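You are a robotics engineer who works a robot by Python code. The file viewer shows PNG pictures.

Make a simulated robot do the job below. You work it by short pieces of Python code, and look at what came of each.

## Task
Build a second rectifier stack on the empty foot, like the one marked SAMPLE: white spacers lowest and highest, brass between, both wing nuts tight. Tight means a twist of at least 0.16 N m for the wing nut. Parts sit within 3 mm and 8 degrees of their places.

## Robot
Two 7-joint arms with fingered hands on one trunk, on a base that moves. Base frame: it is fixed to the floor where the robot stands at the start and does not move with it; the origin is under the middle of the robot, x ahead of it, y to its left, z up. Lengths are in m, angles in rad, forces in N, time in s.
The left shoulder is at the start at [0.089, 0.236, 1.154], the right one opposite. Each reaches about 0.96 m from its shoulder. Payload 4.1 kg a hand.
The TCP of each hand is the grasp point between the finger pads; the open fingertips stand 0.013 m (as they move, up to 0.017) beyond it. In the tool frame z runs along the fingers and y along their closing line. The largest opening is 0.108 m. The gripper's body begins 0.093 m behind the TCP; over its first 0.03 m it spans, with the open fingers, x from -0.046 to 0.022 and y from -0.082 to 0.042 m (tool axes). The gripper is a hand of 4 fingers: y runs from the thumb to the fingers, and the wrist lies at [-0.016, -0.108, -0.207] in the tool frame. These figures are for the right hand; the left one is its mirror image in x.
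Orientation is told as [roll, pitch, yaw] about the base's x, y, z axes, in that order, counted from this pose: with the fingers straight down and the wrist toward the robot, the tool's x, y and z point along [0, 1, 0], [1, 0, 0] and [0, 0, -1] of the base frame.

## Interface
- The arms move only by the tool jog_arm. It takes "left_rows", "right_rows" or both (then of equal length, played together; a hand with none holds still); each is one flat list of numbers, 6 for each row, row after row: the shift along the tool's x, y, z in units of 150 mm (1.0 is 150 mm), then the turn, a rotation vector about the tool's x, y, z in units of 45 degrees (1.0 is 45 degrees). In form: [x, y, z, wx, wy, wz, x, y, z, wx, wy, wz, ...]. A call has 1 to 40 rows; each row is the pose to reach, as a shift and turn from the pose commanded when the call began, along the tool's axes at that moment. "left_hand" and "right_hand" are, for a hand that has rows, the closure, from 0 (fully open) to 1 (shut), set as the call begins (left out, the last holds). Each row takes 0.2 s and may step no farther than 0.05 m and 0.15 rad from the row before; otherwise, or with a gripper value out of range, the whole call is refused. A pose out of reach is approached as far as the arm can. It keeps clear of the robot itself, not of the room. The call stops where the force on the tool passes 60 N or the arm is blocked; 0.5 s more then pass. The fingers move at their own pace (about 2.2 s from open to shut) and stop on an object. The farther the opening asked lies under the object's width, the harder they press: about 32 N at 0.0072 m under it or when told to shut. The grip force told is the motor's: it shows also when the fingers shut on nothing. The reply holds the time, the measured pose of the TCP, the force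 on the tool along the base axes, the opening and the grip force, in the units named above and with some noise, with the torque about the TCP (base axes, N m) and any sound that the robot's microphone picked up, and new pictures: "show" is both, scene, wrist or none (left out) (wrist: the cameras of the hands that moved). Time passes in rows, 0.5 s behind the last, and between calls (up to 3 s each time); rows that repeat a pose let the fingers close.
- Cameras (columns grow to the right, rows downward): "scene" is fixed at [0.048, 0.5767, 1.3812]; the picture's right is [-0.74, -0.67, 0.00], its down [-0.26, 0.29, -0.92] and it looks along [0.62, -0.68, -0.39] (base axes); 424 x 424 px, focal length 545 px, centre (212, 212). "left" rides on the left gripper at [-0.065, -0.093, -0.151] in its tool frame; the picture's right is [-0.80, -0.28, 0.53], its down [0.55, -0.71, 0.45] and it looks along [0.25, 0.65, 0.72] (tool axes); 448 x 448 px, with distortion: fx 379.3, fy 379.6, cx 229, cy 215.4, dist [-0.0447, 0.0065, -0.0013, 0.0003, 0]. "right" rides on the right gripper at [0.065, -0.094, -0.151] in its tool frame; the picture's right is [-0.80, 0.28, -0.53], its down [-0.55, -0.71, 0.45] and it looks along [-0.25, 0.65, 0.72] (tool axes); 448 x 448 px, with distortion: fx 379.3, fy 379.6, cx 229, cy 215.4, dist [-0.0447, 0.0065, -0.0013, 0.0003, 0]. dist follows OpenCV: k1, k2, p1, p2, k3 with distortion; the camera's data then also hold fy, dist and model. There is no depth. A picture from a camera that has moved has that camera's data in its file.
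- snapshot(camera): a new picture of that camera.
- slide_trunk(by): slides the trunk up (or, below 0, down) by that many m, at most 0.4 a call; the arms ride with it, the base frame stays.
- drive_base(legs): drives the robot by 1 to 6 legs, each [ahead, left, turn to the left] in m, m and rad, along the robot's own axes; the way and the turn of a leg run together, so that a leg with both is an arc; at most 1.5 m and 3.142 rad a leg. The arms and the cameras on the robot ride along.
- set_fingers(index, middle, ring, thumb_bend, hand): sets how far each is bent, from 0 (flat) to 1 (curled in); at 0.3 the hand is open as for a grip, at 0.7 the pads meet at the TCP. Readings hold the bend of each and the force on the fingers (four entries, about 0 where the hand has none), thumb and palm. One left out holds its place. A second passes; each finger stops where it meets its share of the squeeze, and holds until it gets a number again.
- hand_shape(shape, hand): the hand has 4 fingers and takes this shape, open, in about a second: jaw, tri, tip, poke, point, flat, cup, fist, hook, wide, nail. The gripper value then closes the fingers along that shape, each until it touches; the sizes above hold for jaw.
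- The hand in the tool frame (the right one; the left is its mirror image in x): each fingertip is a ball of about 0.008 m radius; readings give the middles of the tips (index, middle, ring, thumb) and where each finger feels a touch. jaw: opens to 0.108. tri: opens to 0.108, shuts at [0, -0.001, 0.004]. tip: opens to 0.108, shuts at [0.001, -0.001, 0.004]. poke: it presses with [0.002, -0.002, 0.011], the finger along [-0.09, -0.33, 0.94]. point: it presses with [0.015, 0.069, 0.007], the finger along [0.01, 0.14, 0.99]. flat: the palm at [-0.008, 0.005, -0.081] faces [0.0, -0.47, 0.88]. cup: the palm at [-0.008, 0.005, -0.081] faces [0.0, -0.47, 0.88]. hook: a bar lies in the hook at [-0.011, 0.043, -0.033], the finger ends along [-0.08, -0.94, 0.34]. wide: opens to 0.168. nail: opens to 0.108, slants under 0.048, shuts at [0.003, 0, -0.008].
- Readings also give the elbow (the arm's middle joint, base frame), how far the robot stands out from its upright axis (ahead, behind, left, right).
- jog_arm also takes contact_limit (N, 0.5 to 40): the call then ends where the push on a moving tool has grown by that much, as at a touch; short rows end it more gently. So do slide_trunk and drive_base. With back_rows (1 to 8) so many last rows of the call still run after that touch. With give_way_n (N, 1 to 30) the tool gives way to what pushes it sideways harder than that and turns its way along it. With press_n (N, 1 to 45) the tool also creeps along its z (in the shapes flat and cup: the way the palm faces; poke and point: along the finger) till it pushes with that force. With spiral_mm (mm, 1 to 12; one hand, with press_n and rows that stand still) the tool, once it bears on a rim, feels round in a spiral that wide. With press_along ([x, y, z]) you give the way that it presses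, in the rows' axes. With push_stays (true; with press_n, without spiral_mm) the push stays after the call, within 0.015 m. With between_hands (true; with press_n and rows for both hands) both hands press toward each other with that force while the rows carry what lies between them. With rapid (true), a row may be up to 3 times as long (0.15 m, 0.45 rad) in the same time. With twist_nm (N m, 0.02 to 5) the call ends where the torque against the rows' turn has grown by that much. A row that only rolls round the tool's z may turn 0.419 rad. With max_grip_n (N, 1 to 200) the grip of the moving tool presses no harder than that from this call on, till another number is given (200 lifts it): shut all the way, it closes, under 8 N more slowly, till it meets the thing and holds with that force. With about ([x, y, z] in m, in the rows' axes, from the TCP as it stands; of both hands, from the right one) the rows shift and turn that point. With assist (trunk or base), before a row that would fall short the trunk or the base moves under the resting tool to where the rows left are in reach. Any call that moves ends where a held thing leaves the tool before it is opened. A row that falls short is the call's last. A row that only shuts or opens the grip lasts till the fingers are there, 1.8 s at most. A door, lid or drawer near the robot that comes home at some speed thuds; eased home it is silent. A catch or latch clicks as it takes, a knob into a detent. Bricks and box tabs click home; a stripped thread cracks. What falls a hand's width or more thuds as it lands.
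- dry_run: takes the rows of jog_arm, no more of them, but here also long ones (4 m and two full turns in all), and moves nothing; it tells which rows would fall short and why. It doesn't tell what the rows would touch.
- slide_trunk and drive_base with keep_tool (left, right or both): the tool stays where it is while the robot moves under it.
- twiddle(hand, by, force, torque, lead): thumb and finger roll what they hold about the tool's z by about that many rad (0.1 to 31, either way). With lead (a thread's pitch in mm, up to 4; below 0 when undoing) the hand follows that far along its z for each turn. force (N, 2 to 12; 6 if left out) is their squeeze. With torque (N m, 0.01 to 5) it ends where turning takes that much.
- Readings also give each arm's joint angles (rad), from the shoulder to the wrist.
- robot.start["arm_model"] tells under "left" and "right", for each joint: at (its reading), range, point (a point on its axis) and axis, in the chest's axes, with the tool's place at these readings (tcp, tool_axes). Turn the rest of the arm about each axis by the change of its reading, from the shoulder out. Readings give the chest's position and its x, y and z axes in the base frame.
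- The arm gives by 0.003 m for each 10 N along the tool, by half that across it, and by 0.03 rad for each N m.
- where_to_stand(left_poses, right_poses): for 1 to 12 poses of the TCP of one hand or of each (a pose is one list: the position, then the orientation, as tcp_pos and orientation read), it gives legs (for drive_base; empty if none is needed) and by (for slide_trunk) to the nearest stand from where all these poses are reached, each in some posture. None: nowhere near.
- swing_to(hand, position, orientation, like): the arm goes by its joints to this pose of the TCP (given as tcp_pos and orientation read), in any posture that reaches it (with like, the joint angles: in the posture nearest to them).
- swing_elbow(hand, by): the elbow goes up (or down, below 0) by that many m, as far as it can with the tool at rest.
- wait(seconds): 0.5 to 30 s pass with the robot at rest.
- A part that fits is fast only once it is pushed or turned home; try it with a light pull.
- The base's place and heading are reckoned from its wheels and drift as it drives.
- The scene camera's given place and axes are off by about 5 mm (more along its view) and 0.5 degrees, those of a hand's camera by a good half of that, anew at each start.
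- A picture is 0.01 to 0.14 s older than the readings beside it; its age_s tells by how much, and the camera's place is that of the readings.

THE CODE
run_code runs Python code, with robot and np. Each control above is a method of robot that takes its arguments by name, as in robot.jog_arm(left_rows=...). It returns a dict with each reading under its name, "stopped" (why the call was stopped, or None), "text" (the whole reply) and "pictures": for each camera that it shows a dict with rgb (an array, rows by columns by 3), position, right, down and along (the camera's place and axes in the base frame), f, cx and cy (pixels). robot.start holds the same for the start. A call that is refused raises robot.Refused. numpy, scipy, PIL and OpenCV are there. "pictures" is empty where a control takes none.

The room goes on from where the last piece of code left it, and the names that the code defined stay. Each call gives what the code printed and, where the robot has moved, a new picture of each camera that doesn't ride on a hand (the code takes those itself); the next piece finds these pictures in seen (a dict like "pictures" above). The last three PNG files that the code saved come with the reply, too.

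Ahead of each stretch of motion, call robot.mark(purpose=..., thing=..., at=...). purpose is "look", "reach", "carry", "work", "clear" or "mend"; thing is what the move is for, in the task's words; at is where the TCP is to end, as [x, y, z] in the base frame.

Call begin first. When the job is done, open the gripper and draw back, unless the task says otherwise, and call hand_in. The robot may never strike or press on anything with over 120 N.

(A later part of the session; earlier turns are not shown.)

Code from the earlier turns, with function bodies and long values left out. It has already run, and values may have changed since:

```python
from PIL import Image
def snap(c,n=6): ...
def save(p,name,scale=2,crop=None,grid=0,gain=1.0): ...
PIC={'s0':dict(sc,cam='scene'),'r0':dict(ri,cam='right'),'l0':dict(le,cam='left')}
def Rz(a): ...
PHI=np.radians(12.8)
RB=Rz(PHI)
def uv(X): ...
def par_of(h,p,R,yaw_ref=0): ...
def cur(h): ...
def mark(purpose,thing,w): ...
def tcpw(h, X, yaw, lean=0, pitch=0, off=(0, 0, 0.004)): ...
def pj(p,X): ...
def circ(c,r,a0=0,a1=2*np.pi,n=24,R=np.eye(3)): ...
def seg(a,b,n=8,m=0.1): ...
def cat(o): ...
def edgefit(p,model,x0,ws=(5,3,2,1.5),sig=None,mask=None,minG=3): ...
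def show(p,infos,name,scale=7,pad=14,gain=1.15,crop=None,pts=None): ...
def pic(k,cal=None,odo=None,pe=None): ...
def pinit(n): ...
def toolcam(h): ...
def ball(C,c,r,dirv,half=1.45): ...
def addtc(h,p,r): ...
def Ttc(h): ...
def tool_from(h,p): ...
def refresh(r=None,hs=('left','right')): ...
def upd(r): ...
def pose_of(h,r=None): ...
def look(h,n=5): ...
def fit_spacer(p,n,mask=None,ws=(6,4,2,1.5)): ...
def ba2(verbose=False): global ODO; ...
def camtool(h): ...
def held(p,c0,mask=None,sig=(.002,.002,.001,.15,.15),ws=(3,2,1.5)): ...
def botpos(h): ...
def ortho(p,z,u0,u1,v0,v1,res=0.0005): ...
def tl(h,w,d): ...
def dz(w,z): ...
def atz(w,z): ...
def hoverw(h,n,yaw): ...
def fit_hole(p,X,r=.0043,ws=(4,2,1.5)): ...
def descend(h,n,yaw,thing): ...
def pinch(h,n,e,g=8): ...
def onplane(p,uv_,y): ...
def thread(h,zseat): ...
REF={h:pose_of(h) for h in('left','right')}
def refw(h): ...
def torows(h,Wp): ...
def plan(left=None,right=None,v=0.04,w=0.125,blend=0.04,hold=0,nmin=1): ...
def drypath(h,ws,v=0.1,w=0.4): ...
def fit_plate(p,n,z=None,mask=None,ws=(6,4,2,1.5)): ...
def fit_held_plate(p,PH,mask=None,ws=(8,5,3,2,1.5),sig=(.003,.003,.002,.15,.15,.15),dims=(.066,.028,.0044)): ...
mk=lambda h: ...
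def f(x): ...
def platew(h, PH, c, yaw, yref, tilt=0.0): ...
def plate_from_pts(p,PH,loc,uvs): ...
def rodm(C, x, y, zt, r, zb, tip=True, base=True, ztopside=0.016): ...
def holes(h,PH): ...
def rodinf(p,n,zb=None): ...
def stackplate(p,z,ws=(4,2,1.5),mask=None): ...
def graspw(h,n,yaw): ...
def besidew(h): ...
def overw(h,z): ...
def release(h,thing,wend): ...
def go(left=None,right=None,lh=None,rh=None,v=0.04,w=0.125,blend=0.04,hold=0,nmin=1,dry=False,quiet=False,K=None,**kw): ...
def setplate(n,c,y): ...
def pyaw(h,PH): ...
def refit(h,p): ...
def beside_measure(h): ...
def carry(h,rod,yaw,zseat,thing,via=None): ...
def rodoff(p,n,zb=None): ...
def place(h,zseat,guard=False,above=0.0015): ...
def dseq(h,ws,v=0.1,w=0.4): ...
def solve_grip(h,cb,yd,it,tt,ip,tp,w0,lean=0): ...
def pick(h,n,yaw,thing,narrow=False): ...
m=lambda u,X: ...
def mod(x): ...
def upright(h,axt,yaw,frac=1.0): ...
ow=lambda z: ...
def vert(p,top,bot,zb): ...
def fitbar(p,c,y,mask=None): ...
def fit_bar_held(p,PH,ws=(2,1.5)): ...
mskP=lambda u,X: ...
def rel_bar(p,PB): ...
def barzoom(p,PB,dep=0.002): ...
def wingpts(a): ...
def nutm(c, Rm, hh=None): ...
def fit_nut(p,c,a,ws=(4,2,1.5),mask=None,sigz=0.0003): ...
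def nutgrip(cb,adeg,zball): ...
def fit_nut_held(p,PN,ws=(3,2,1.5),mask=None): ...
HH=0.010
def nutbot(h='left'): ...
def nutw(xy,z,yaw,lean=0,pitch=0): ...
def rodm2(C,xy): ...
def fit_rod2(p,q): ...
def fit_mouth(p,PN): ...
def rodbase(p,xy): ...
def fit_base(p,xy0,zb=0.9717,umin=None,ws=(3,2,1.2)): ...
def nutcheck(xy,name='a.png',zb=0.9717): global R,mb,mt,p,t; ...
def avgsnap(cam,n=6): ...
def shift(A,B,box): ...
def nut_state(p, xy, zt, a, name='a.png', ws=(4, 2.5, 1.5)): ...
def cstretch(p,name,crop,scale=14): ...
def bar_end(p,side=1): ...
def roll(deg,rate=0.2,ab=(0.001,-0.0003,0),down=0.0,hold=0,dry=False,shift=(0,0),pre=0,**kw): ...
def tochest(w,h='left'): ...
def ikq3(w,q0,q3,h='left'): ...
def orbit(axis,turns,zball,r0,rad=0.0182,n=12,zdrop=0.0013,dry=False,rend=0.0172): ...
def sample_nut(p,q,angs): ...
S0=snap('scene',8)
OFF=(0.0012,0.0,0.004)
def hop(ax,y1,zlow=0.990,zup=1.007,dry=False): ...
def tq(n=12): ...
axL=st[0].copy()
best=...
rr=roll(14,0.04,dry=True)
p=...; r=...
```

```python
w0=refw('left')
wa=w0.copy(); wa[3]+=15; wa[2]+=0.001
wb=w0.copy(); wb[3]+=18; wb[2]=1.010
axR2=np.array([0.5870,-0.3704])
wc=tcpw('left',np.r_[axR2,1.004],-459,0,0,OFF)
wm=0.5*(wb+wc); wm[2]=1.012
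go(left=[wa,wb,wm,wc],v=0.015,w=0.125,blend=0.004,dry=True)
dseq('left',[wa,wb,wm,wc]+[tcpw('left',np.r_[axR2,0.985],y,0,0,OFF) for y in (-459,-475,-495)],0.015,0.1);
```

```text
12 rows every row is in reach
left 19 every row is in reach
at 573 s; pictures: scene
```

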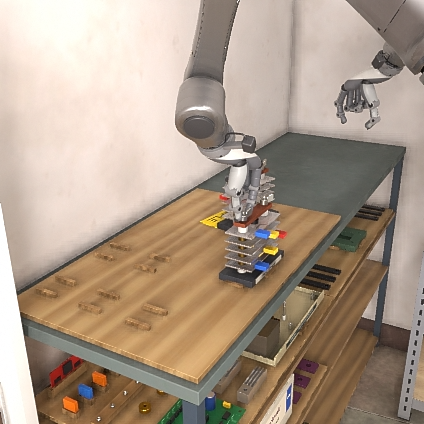

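```python
pl=plan([wa,wb,wm,wc],None,0.015,0.125,0.004,0,1)['left']; print(pl[:,:4].round(4))
mark('reach','right wing nut',tcpw('left',np.r_[axR2,0.985],-459,0,0,OFF))
r=go(left=[wa,wb,wm,wc],v=0.015,w=0.125,blend=0.004,K=0.5)
p=look('left',6); save(p,'b.png',2)
st=nut_state(p,axR2,0.9812,35.4)
S2=snap('scene',8)
print('foot shift px',shift(S0['rgb'],S2['rgb'],(220,268,262,290)))
```

```text
[[   0.5875   -0.2811    0.9891 -451.9111]
 [   0.5875   -0.2811    0.9894 -447.6868]
 [   0.5875   -0.2811    0.9898 -441.1156]
 [   0.5875   -0.2811    1.0009 -437.1467]
 [   0.5874   -0.2879    1.0103 -437.5517]
 [   0.5871   -0.3026    1.011  -441.3876]
 [   0.5868   -0.3173    1.0116 -445.2235]
 [   0.5866   -0.332     1.0114 -449.0566]
 [   0.5863   -0.3467    1.0101 -452.881 ]
 [   0.586    -0.3594    1.009  -456.1955]
 [   0.5859   -0.3673    1.0083 -458.2351]
 [   0.5858   -0.3702    1.008  -459.    ]]
t 575.3 stopped None
  left [   0.5855   -0.371     1.0074 -459.3201    0.0341   -0.1675] F [0.3, -0.5, -0.1] T [0.0, -0.03, 0.0] w 0.0188 g 0.0 q [2.344, 0.311, -2.381, 1.667, -2.457, -0.555, -1.815]
axis [ 1.3 -1.1] wing 26.6 rod above hub 7.32 r 3.16 med 0.43 0.14 in tool [ 2.9  0.1 26.2]
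foot shift px [-0.07 -0.02]
at 575 s; pictures: scene, b.png, a.png
```

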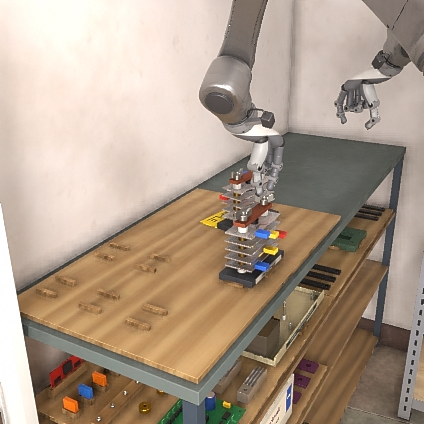

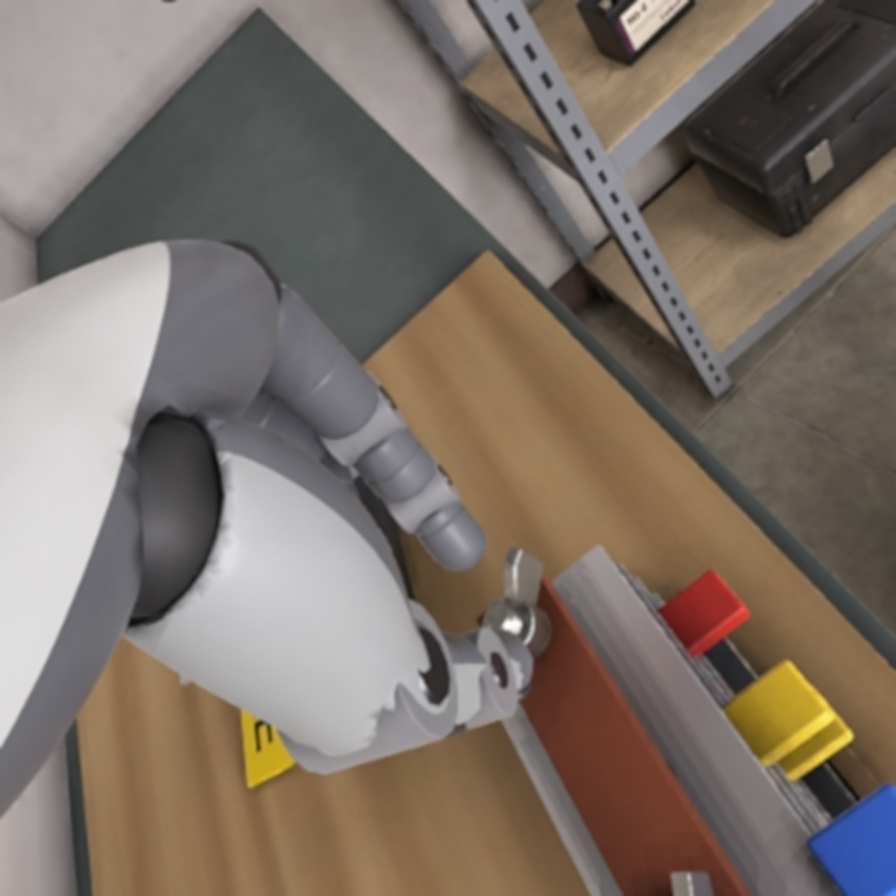

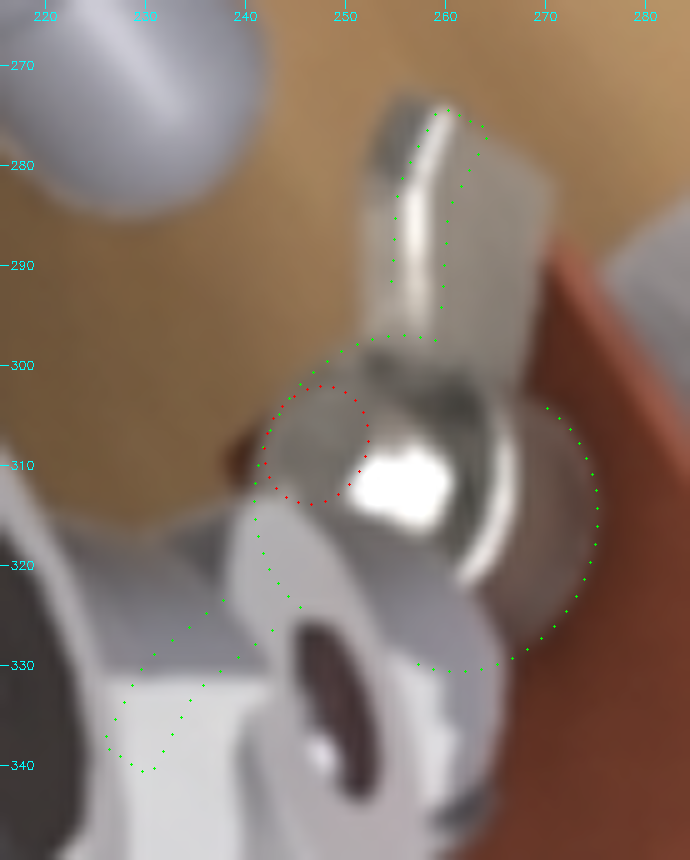

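```python
REF['left']=(p['tool'][0].copy(),p['tool'][1].copy())
wD=tcpw('left',np.r_[st[0],0.9850],refw('left')[3],0,0,(0.0014,0.0,0.004)); w1=wD.copy(); w1[2]=1.002; print(wD)
r=go(left=[w1,wD],v=0.008,blend=0.003,K=0.0)
print(r['left_finger forces'], r.get('left_touch'))
if not r['stopped'] and max(r['left_finger forces'])<2:
    mark('work','right wing nut',wD)
    r=roll(21.5,0.04,ab=(0.001,-0.0001,0),twist_nm=0.24)
    print(r['left_fingertips'])
p=look('left',6); save(p,'b.png',2)
st=nut_state(p,axR2,0.9812,35.4)
```

```text
[   0.587    -0.3712    0.989  -459.3201    0.        0.    ]
t 576.7 stopped None
  left [   0.5857   -0.3708    0.9901 -459.2717    0.0693   -0.1264] F [0.4, 0.1, -0.6] T [0.03, 0.0, -0.05] w 0.0188 g 0.1 q [2.304, 0.302, -2.374, 1.66, -2.457, -0.527, -1.838]
[0.1, 0.0, 0.2, 0.1, 0.0, 0.0] None
t 579.2 stopped None
  left [   0.5884   -0.3701    0.99   -480.7648   -0.0227   -0.1295] F [1.7, 0.4, 0.9] T [0.05, -0.01, 0.19] w 0.0228 g 9.0 q [2.253, 0.265, -2.346, 1.529, -2.663, -0.784, -1.943]
[5.9, 0.0, 0.0, 0.0, 5.1, 0.0] [[-0.0047, 0.0176, 0.0041], None, None, [0.0071, -0.0166, 0.0029]] [0.698, -6.283]
[[0.0003, 0.0189, 0.0038], [0.0104, -0.0041, -0.0512], [0.0276, -0.0076, -0.0606], [0.0007, -0.0197, 0.0028]]
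axis [ 2.1 -1.7] wing 34.0 rod above hub 6.82 r 3.03 med 0.3 0.21 in tool [1.6 1.4 8.8]
at 579 s; pictures: scene, b.png, a.png
```

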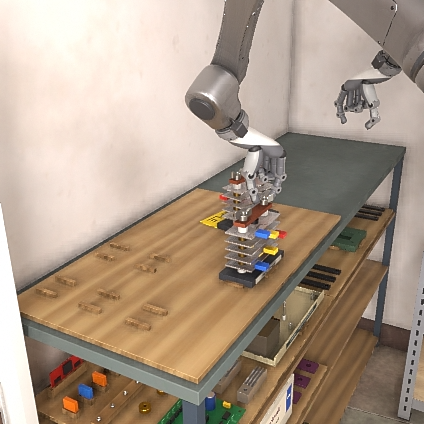

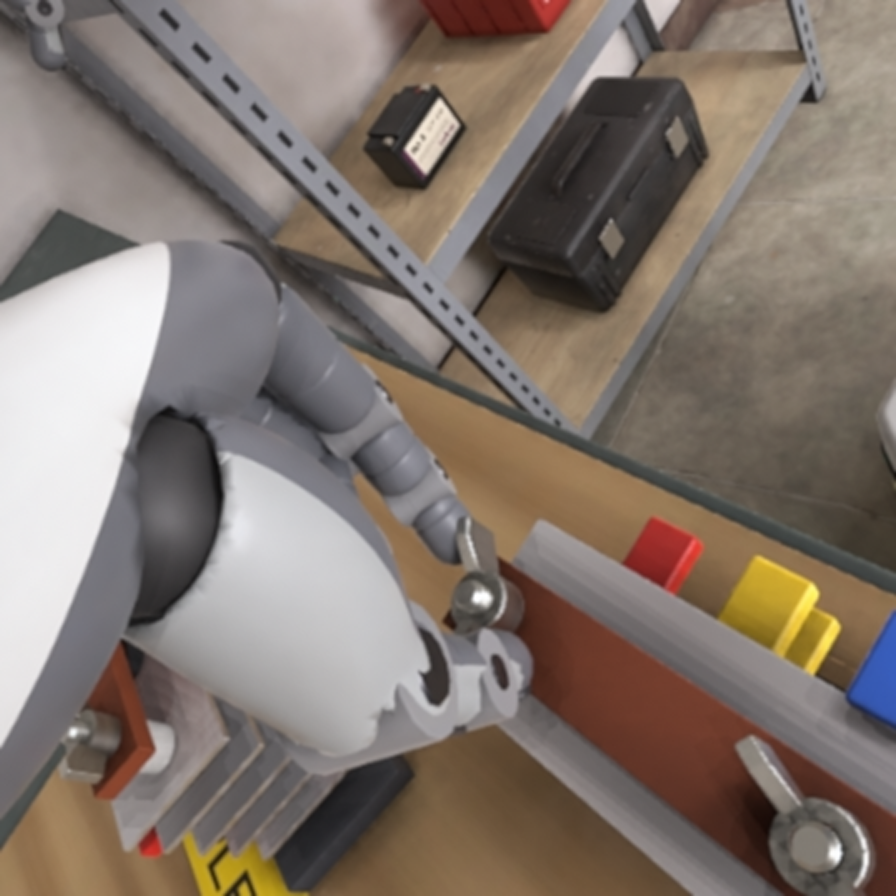

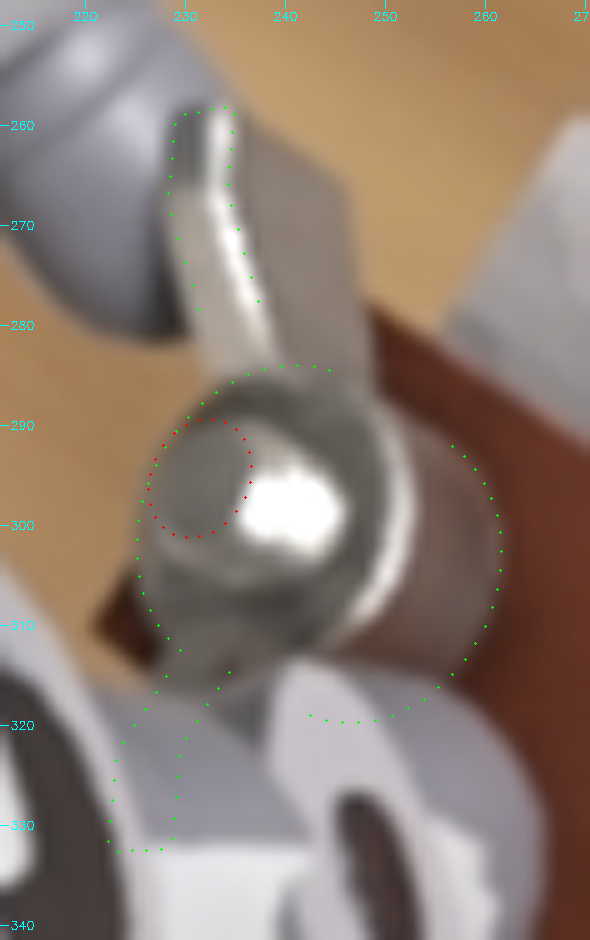

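```python
r=roll(4,0.04,ab=(0.001,0.0003,0),max_grip_n=16)
print(r['left_fingertips'])
p=look('left',6); save(p,'b.png',2)
st=nut_state(p,axR2,0.9812,34)
```

```text
t 580.2 stopped None
  left [   0.5873   -0.3705    0.9892 -484.63     -0.2122    0.1375] F [1.2, 0.2, 1.0] T [-0.1, 0.0, 0.29] w 0.0175 g 2.2 q [2.251, 0.253, -2.351, 1.504, -2.67, -0.834, -1.988]
[9.0, 0.1, 0.0, 0.1, 7.8, 0.1] [[-0.0042, 0.0159, 0.0046], None, None, [0.0058, -0.0139, 0.0027]] [0.524, -6.283]
[[0.0009, 0.0176, 0.0052], [0.0087, -0.003, -0.0593], [0.027, -0.0058, -0.068], [0.0003, -0.0172, 0.0025]]
axis [ 1.3 -1.8] wing 28.9 rod above hub 6.62 r 3.01 med 0.22 0.34 in tool [1.7 0.8 8. ]
at 580 s; pictures: scene, b.png, a.png
```

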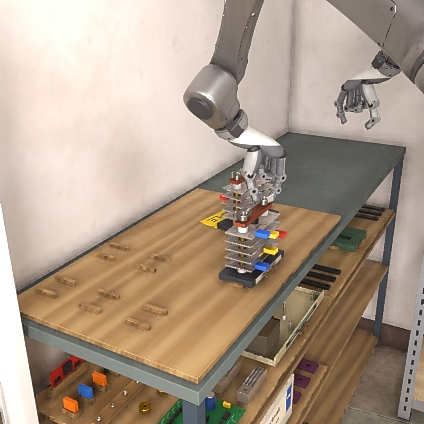

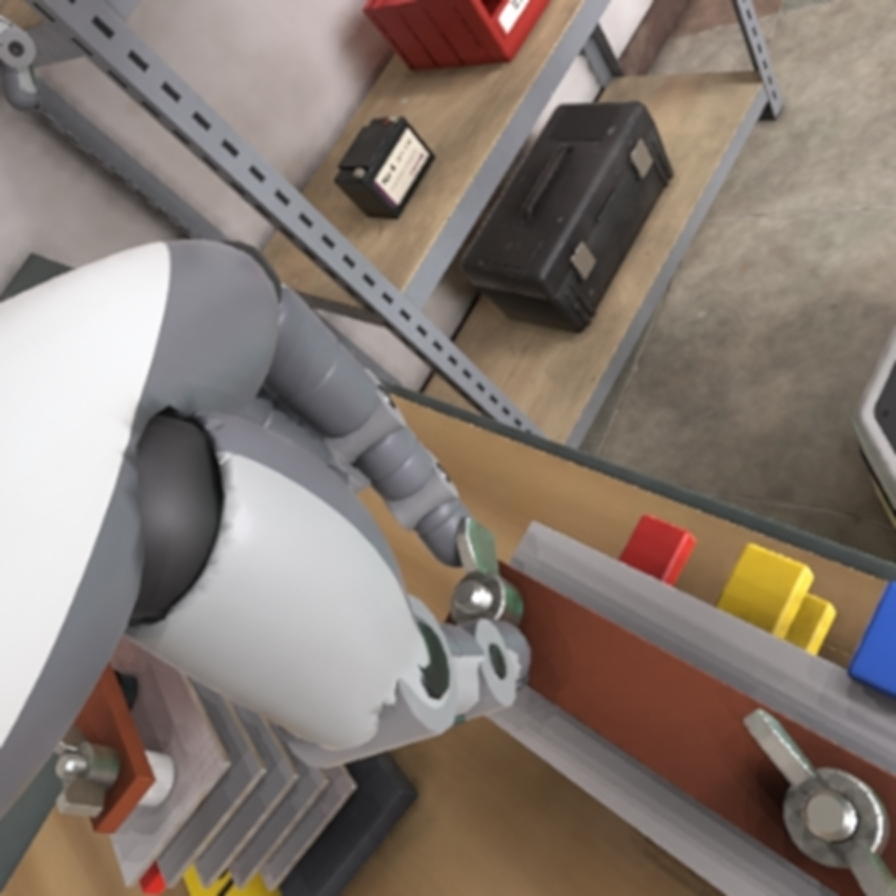

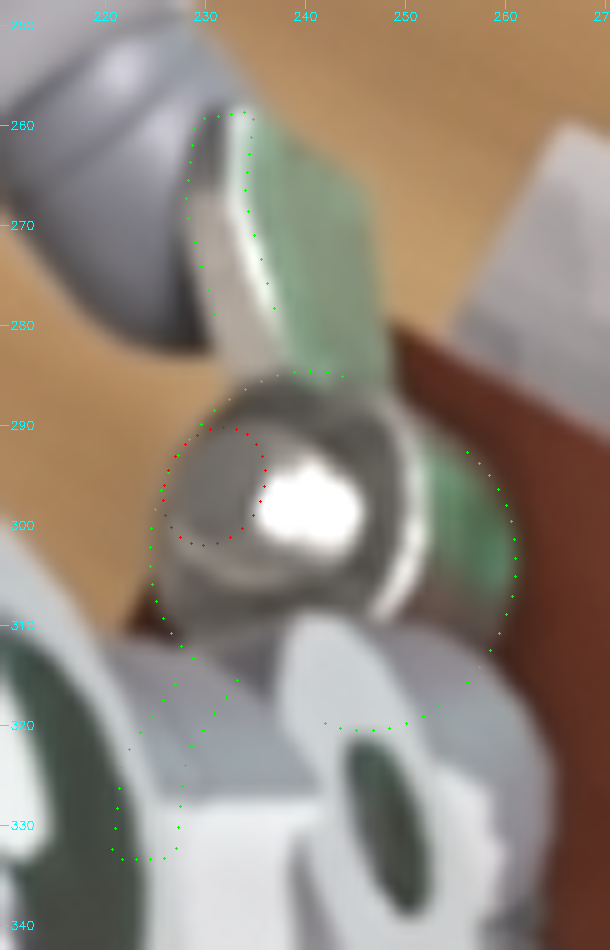

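```python
ks=[k for k in PIC if k.startswith('l')][-18:]
def P_(k):
    q=pic(k); q['key']=k; q['tool']=tool_from('left',PIC[k]); return q
def wingfit(q,xy,zt,a,name='a.png',maskf=None):
    C=q['position']; c0=RB@np.r_[xy,zt]
    def mod(x):
        c=np.r_[x[:2],zt]; o=nutm(c,Rz(x[2])); d=C-c; az=np.arctan2(d[1],d[0]); return [circ(c,.0081,az+np.pi-1.5,az+np.pi+1.5,24)]+o[2:]+[circ(c-[0,0,HH],.008,az-1.5,az+1.5,24)]
    x,inf=edgefit(q,mod,np.r_[c0[:2],np.radians(a)+PHI],ws=(3,2,1.3),mask=maskf or (lambda u,X:(u[:,0]<446)&(u[:,1]<446)),sig=np.array([.003,.003,.2]))
    show(q,[inf],name,8,10,1.2)
    return uv(np.r_[x[:2],zt])[:2].round(4),round(np.degrees(x[2]-PHI),1),round(inf['med'],2)
for k in ks:
    q=P_(k); w=par_of('left',*q['tool'],-200); print(k,w[:4].round(4),pj(q,RB@np.r_[axR2,0.9812])[0].round(),pj(q,RB@np.r_[axL,0.9812])[0].round())
```

```text
l190 [   0.5805   -0.3817    0.9929 -299.869 ] [237. 281.] [154. 220.]
l191 [  0.5857  -0.3716   1.0076 -92.061 ] [257. 313.] [334. 504.]
l192 [   0.5889   -0.3712    0.99   -292.0201] [238. 302.] [163. 220.]
l193 [  0.5869  -0.3721   0.9902 -47.1589] [241. 303.] [172. 492.]
l194 [   0.5881   -0.3705    0.9887 -286.1559] [239. 301.] [173. 209.]
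l195 [   0.5888   -0.372     0.9884 -292.5352] [236. 300.] [161. 219.]
l196 [   0.5878   -0.3709    0.989  -301.1738] [239. 300.] [151. 236.]
l197 [   0.5917   -0.2811    1.009  -268.7524] [319. 506.] [255. 313.]
l198 [   0.5854   -0.2803    1.0089 -100.4425] [197. 214.] [254. 312.]
l199 [   0.5909   -0.2691    0.9913 -100.4513] [182. 188.] [236. 281.]
l200 [  0.5896  -0.2818   0.9889 -82.3727] [218. 173.] [242. 299.]
l201 [   0.5883   -0.2805    0.9894 -232.192 ] [185. 500.] [241. 301.]
l202 [  0.588   -0.2824   0.9892 -22.2924] [352. 166.] [239. 301.]
l203 [  0.5862  -0.2807   0.988  -81.0992] [215. 172.] [236. 299.]
l204 [  0.5875  -0.2811   0.989  -93.7887] [194. 189.] [239. 300.]
l205 [  0.5855  -0.371    1.0074 -99.3203] [257. 312.] [357. 490.]
l206 [   0.5884   -0.3701    0.99   -120.7646] [243. 297.] [410. 419.]
l207 [   0.5873   -0.3705    0.9892 -124.63  ] [242. 299.] [418. 407.]
at 580 s; pictures: none, as the robot has not moved
```

```python
ims=[]
for k,xy,a in [('l200',axR2,35),('l202',axR2,35),('l203',axR2,35),('l204',axR2,35),('l206',axL,63),('l207',axL,63)]:
    q=P_(k); print(k,wingfit(q,xy,0.9808,a,'t.png')); im=Image.open('t.png'); im.thumbnail((420,420)); ims.append(im.copy())
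Wd=Image.new('RGB',(1260,840))
for i,im in enumerate(ims): Wd.paste(im,((i%3)*420,(i//3)*420))
Wd.save('a.png')
```

```text
l200 (array([ 0.5895, -0.372 ]), np.float64(31.9), 0.42)
l202 (array([ 0.5881, -0.3715]), np.float64(33.0), 0.36)
l203 (array([ 0.5865, -0.371 ]), np.float64(36.2), 0.37)
l204 (array([ 0.5878, -0.373 ]), np.float64(18.6), 0.36)
l206 (array([ 0.5901, -0.2819]), np.float64(54.3), 0.39)
l207 (array([ 0.5892, -0.282 ]), np.float64(63.8), 0.37)
at 580 s; pictures: t.png, a.png
```

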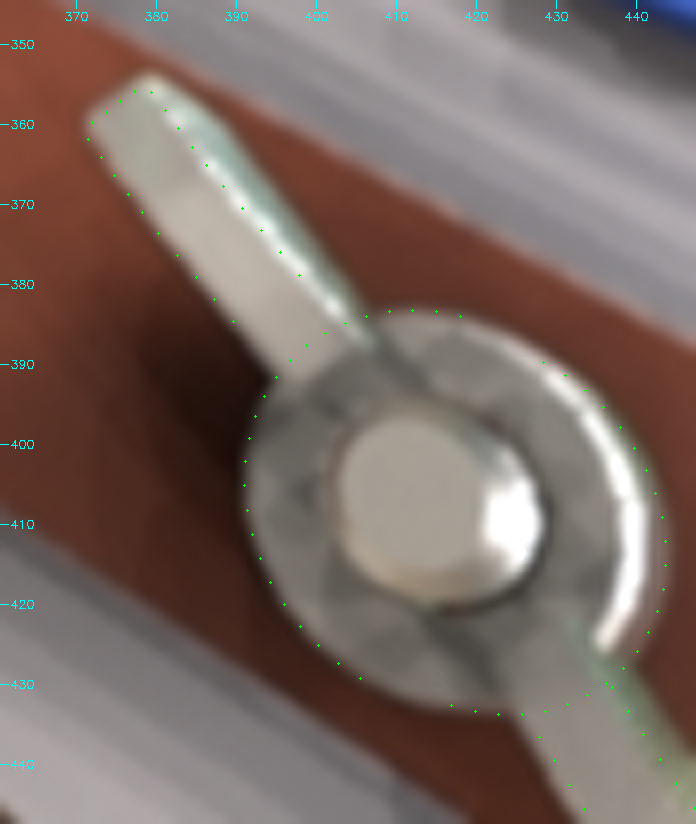

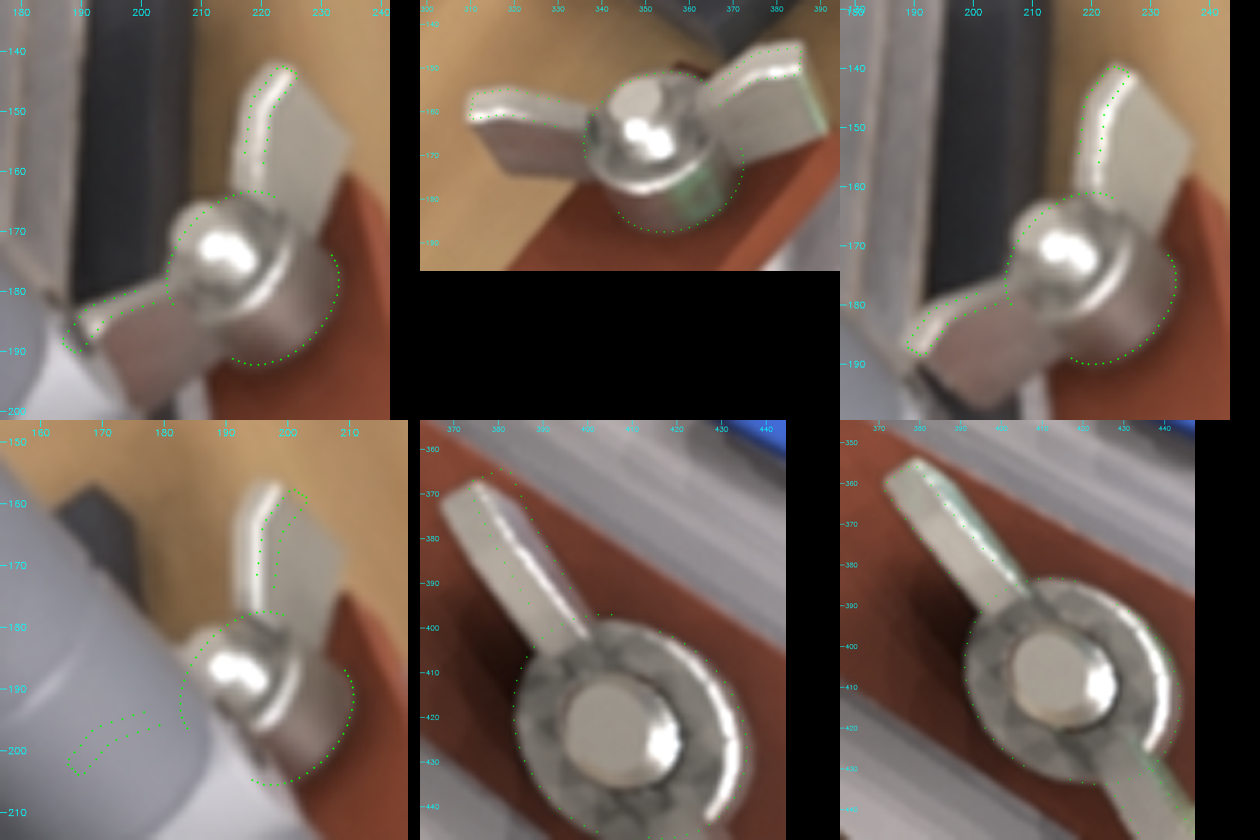

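```python
w0=refw('left')
wa=w0.copy(); wa[3]+=15; wa[2]+=0.001
wb=w0.copy(); wb[3]+=20; wb[2]=1.010
axL3=np.array([0.5882,-0.2810])
wc=tcpw('left',np.r_[axL3,1.004],-433,0,0,OFF)
wm=0.5*(wb+wc); wm[2]=1.012
rr=go(left=[wa,wb,wm,wc],v=0.015,w=0.125,blend=0.004,dry=True)
dseq('left',[wa,wb,wm,wc]+[tcpw('left',np.r_[axL3,0.985],y,0,0,OFF) for y in (-433,-450,-465)],0.015,0.1)
pl=plan([wa,wb,wm,wc],None,0.015,0.125,0.004,0,1)['left']; print(pl[:,:4].round(4))
```

```text
12 rows every row is in reach
left 18 every row is in reach
[[   0.5873   -0.3705    0.9894 -482.7487]
 [   0.5873   -0.3705    0.9896 -478.516 ]
 [   0.5873   -0.3705    0.9901 -471.9318]
 [   0.5873   -0.3705    1.001  -466.909 ]
 [   0.5873   -0.3639    1.0103 -462.2659]
 [   0.5872   -0.3491    1.011  -457.0318]
 [   0.5872   -0.3344    1.0116 -451.7977]
 [   0.5871   -0.3196    1.0114 -446.5679]
 [   0.5871   -0.3049    1.0101 -441.3495]
 [   0.5871   -0.2921    1.009  -436.8268]
 [   0.5871   -0.2843    1.0083 -434.0437]
 [   0.5871   -0.2814    1.008  -433.    ]]
at 580 s; pictures: scene
```

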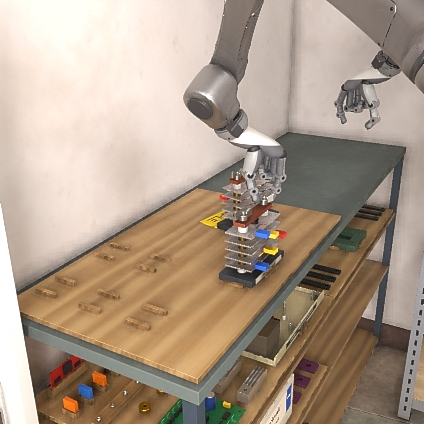

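```python
mark('reach','left wing nut',tcpw('left',np.r_[axL3,0.985],-433,0,0,OFF))
r=go(left=[wa,wb,wm,wc],v=0.015,w=0.125,blend=0.004,K=0.5)
print(r['left_fingertips'])
p=look('left',6); save(p,'b.png',2)
print('right nut',wingfit(p,axR2,0.9808,30,'t.png'))
st=nut_state(p,axL3,0.9812,65)
S2=snap('scene',8)
print('foot shift px',shift(S0['rgb'],S2['rgb'],(220,268,262,290)))
```

```text
t 581.9 stopped stopped in row 7 (left hand): the held thing left the tool; the commanded pose is now the measured one
  left [   0.5872   -0.3656    1.0061 -463.8644   -0.1393   -0.3146] F [0.2, -0.3, 0.0] T [0.03, 0.01, 0.01] w 0.0197 g 0.0 q [2.334, 0.309, -2.384, 1.648, -2.496, -0.607, -1.854]
[[-0.0002, 0.0181, 0.003], [0.0098, -0.0041, -0.0527], [0.027, -0.0071, -0.06], [0.001, -0.0181, 0.0028]]
right nut (array([ 0.5887, -0.3707]), np.float64(29.1), 0.3)
axis [0. 0.] wing 65.0 rod above hub 5.9 r 2.9 med 9 9 in tool [-19.3 -82.3  25.3]
foot shift px [-0.06 -0.02]
at 582 s; pictures: scene, b.png, t.png, a.png
```

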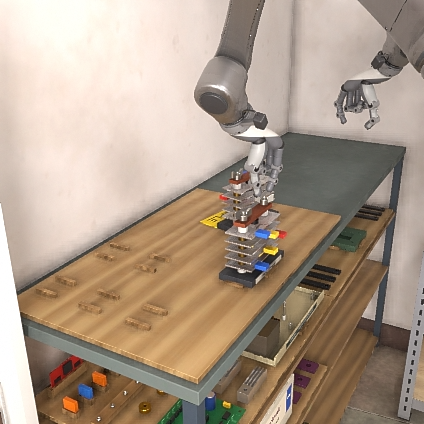

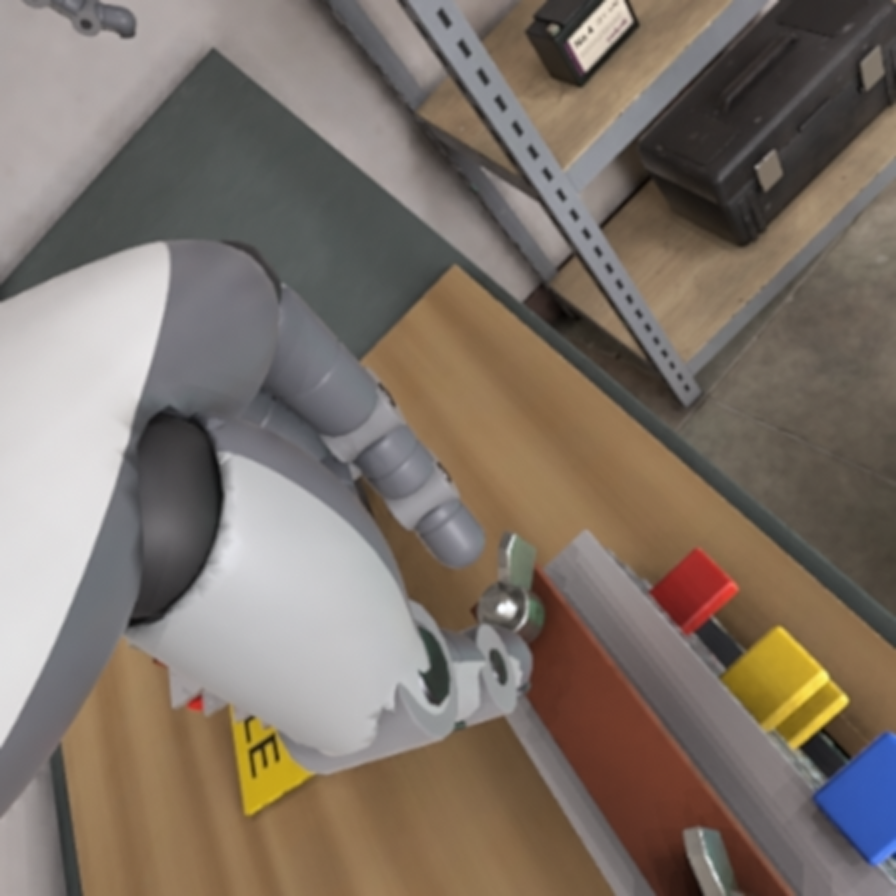

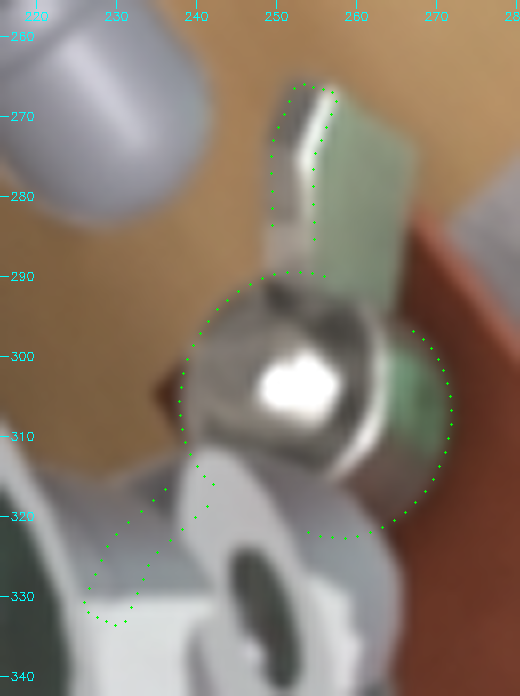

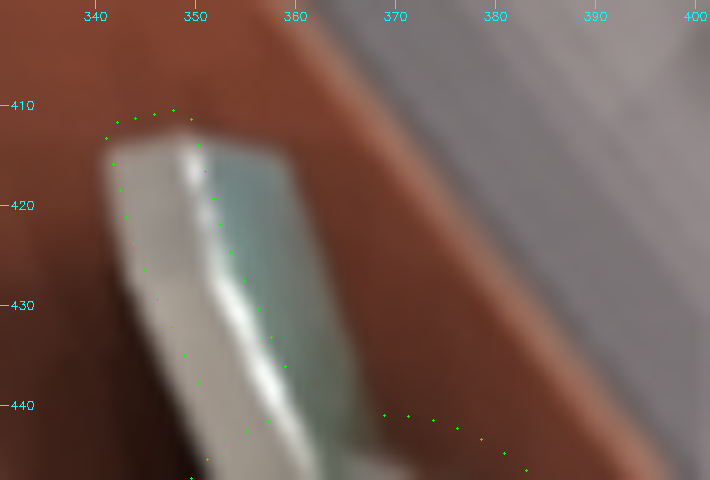

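```python
wm2=0.5*(refw('left')+wc); wm2[2]=1.011
r=go(left=[wm2,wc],v=0.02,w=0.125,blend=0.01,K=0.5)
p=look('left',6); save(p,'b.png',2)
st=nut_state(p,axL3,0.9812,65)
```

```text
t 583.8 stopped None
  left [   0.5859   -0.2811    1.0103 -433.1724   -0.2055    0.0827] F [-0.2, 0.0, -0.3] T [-0.01, -0.01, -0.02] w 0.02 g 0.1 q [2.349, 0.55, -2.438, 1.927, -2.255, -0.227, -1.841]
axis [ 1.5 -0.5] wing 66.4 rod above hub 7.34 r 3.33 med 0.54 0.52 in tool [ 3.4  1.4 29.1]
at 584 s; pictures: scene, b.png, a.png
```

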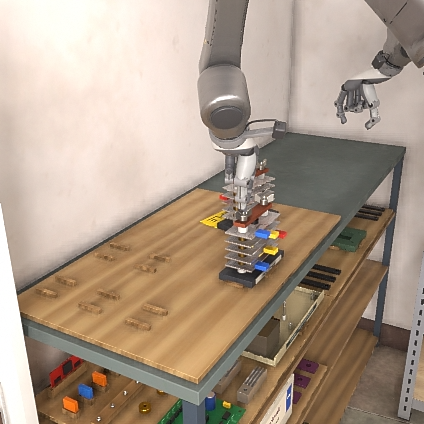

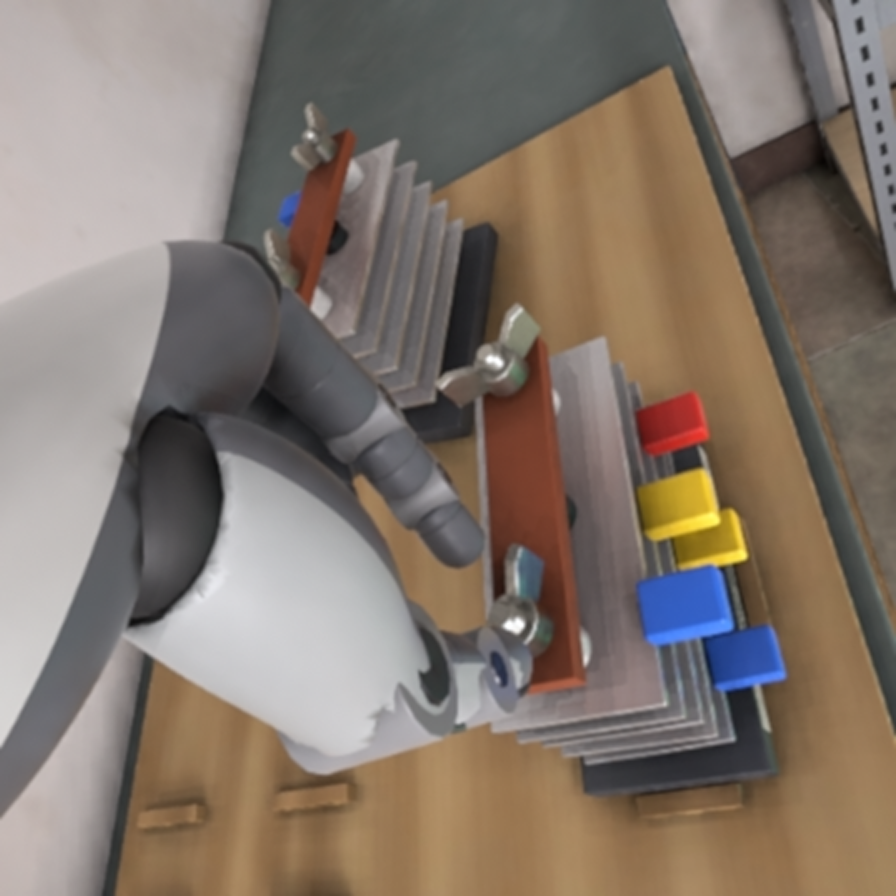

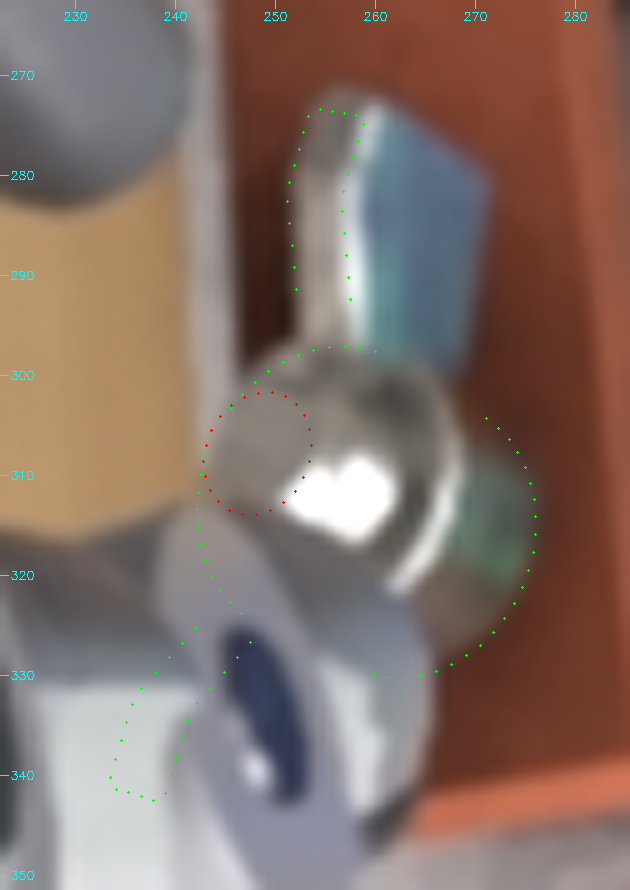

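```python
t_,R_=p['tool']; t2=t_.copy(); t2[2]=1.0085; REF['left']=(t2,R_.copy())
axp=uv(t2+R_@np.array([0.0026,0.0003,0.027]))[:2]
wD=tcpw('left',np.r_[axp,0.9850],refw('left')[3],0,0,(0.0014,0.0,0.004)); w1=wD.copy(); w1[2]=1.002; print(wD)
r=go(left=[w1,wD],v=0.008,blend=0.003,K=0.0)
print(r['left_finger forces'], r.get('left_touch'))
if not r['stopped'] and max(r['left_finger forces'])<2:
    mark('work','left wing nut',wD)
    r=roll(20,0.04,ab=(0.001,-0.0001,0),twist_nm=0.26)
    print(r['left_fingertips'])
p=look('left',6); save(p,'b.png',2)
st=nut_state(p,axL3,0.9812,63)
```

```text
[   0.5872   -0.281     0.989  -433.1724    0.        0.    ]
t 585.3 stopped None
  left [   0.5862   -0.2807    0.9889 -433.211     0.4278    0.0862] F [-0.5, -0.6, 0.9] T [-0.01, 0.01, 0.02] w 0.02 g 0.0 q [2.288, 0.552, -2.414, 1.913, -2.257, -0.199, -1.869]
[0.1, 0.1, 0.1, 0.0, 0.0, 0.1] None
t 587.6 stopped None
  left [   0.5874   -0.2795    0.9889 -452.6313    0.2253    0.1365] F [3.4, 0.6, 0.6] T [-0.02, -0.01, 0.23] w 0.0234 g 11.6 q [2.283, 0.499, -2.445, 1.817, -2.461, -0.461, -1.922]
[7.5, 0.1, 0.0, 0.0, 5.3, 0.0] [[-0.0042, 0.017, 0.0038], None, None, [0.0056, -0.0147, 0.0038]] [1.396, -6.283]
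[[0.0004, 0.0198, 0.0038], [0.0102, -0.0042, -0.051], [0.027, -0.0071, -0.06], [-0.0002, -0.0186, 0.0025]]
axis [0.9 0.2] wing 64.3 rod above hub 6.6 r 3.24 med 0.41 0.27 in tool [1.8 1.2 7.7]
at 588 s; pictures: scene, b.png, a.png
```

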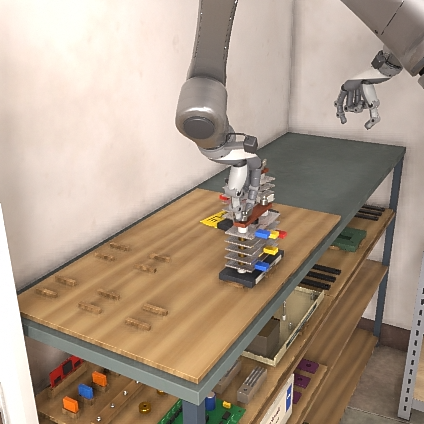

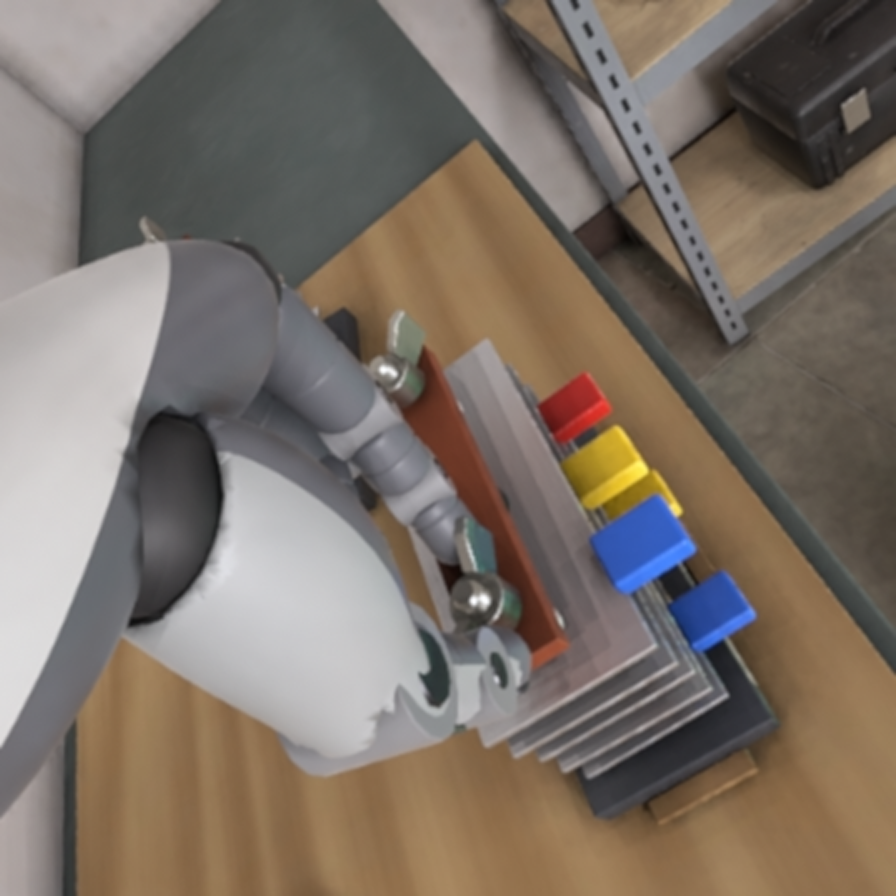

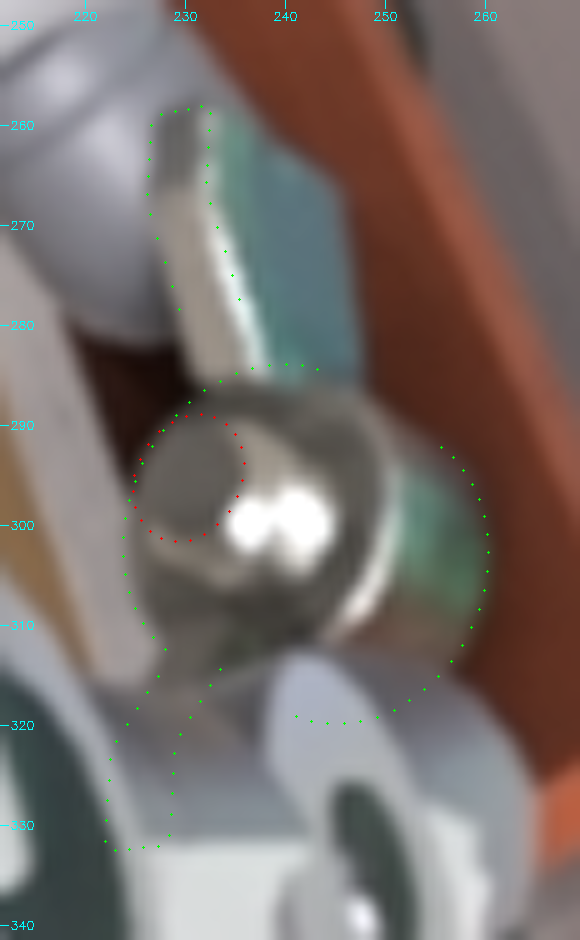

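```python
wEnd=np.array([0.50,-0.10,1.12,-400,0,0.])
w0=refw('left'); wa=w0.copy(); wa[3]+=16
wb=wa.copy(); wb[2]=1.035; wb[3]+=5
dseq('left',[wa,wb,wEnd],0.03,0.14);
```

```text
left 13 left hand would fall short: row 9, 10, 11, 12, 13 (row 9: joint 3, 5 at its end (1 is at the shoulder); short by 0.004 m and 0.017 rad; another posture of the arm reaches the last pose; with assist the robot looks for a place from which the rows are in reach)
at 588 s; pictures: scene
```

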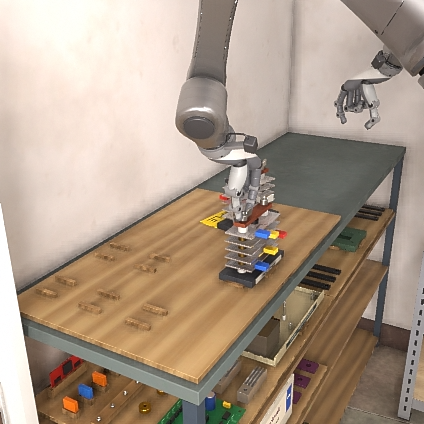

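```python
for e in [(0.58,-0.20,1.10,-400),(0.60,-0.15,1.09,-390),(0.58,-0.26,1.12,-410),(0.62,-0.12,1.10,-380),(0.55,-0.22,1.10,-390)]:
    print(e,end=' '); dseq('left',[wa,wb,np.r_[e,0,0]],0.03,0.14)
```

```text
(0.58, -0.2, 1.1, -400) left 10 every row is in reach
(0.6, -0.15, 1.09, -390) left 11 left hand would fall short: row 9, 10, 11 (row 9: joint 3 at its end (1 is at the shoulder); short by 0.017 m and 0.087 rad; another posture of the arm reaches the last pose; with assist the robot looks for a place from which the rows are in reach)
(0.58, -0.26, 1.12, -410) left 9 every row is in reach
(0.62, -0.12, 1.1, -380) left 12 left hand would fall short: row 9, 10, 11, 12 (row 9: joint 3 at its end (1 is at the shoulder); short by 0.026 m and 0.14 rad; another posture of the arm reaches the last pose; with assist the robot looks for a place from which the rows are in reach)
(0.55, -0.22, 1.1, -390) left 11 every row is in reach
at 588 s; pictures: scene
```

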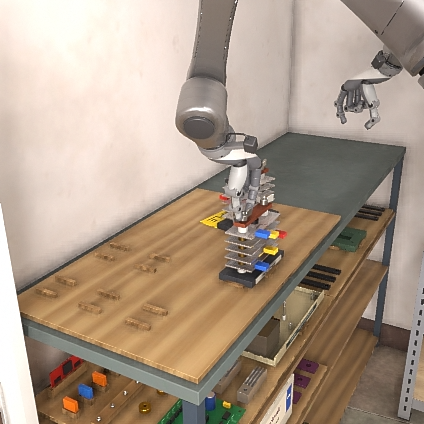

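```python
wEnd=np.array([0.555,-0.23,1.13,-398,0,0.])
dseq('left',[wa,wb,wEnd],0.03,0.14)
mark('clear','left wing nut',wEnd)
r=roll(-15,0.12,ab=(0.001,0,0))
wb=refw('left').copy(); wb[2]=1.04; wb[3]+=5
rr=go(left=[wb,wEnd],v=0.03,w=0.125,blend=0.02,dry=True)
if 'every row' in rr['text']:
    r=go(left=[wb,wEnd],lh=0.0,v=0.03,w=0.125,blend=0.02,max_grip_n=200)
    p=look('left',6); save(p,'b.png',2)
    S3=snap('scene',10); save(S3,'a.png',6,(185,160,305,305))
    print('foot shift px',shift(S0['rgb'],S3['rgb'],(220,268,262,290)))
```

```text
left 10 every row is in reach
t 589.5 stopped stopped in row 5 (left hand): the held thing left the tool; the commanded pose is now the measured one
  left [   0.5863   -0.2799    0.9883 -438.1714    0.3174   -0.0807] F [-0.3, -0.5, -0.2] T [0.02, 0.0, 0.0] w 0.0175 g 0.0 q [2.293, 0.534, -2.429, 1.89, -2.32, -0.271, -1.868]
[0.0, 0.0, 0.0, 0.1, 0.1, 0.0] None [1.571, -6.283]
10 rows every row is in reach
t 592.0 stopped None
  left [   0.5566   -0.2304    1.1296 -397.8684    0.2985   -0.0599] F [0.0, 0.8, 0.0] T [-0.01, -0.04, 0.04] w 0.1031 g 0.1 q [2.815, 0.578, -2.58, 2.199, -2.416, -0.035, -0.97]
foot shift px [-0.04 -0.02]
at 592 s; pictures: scene, b.png, a.png
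```

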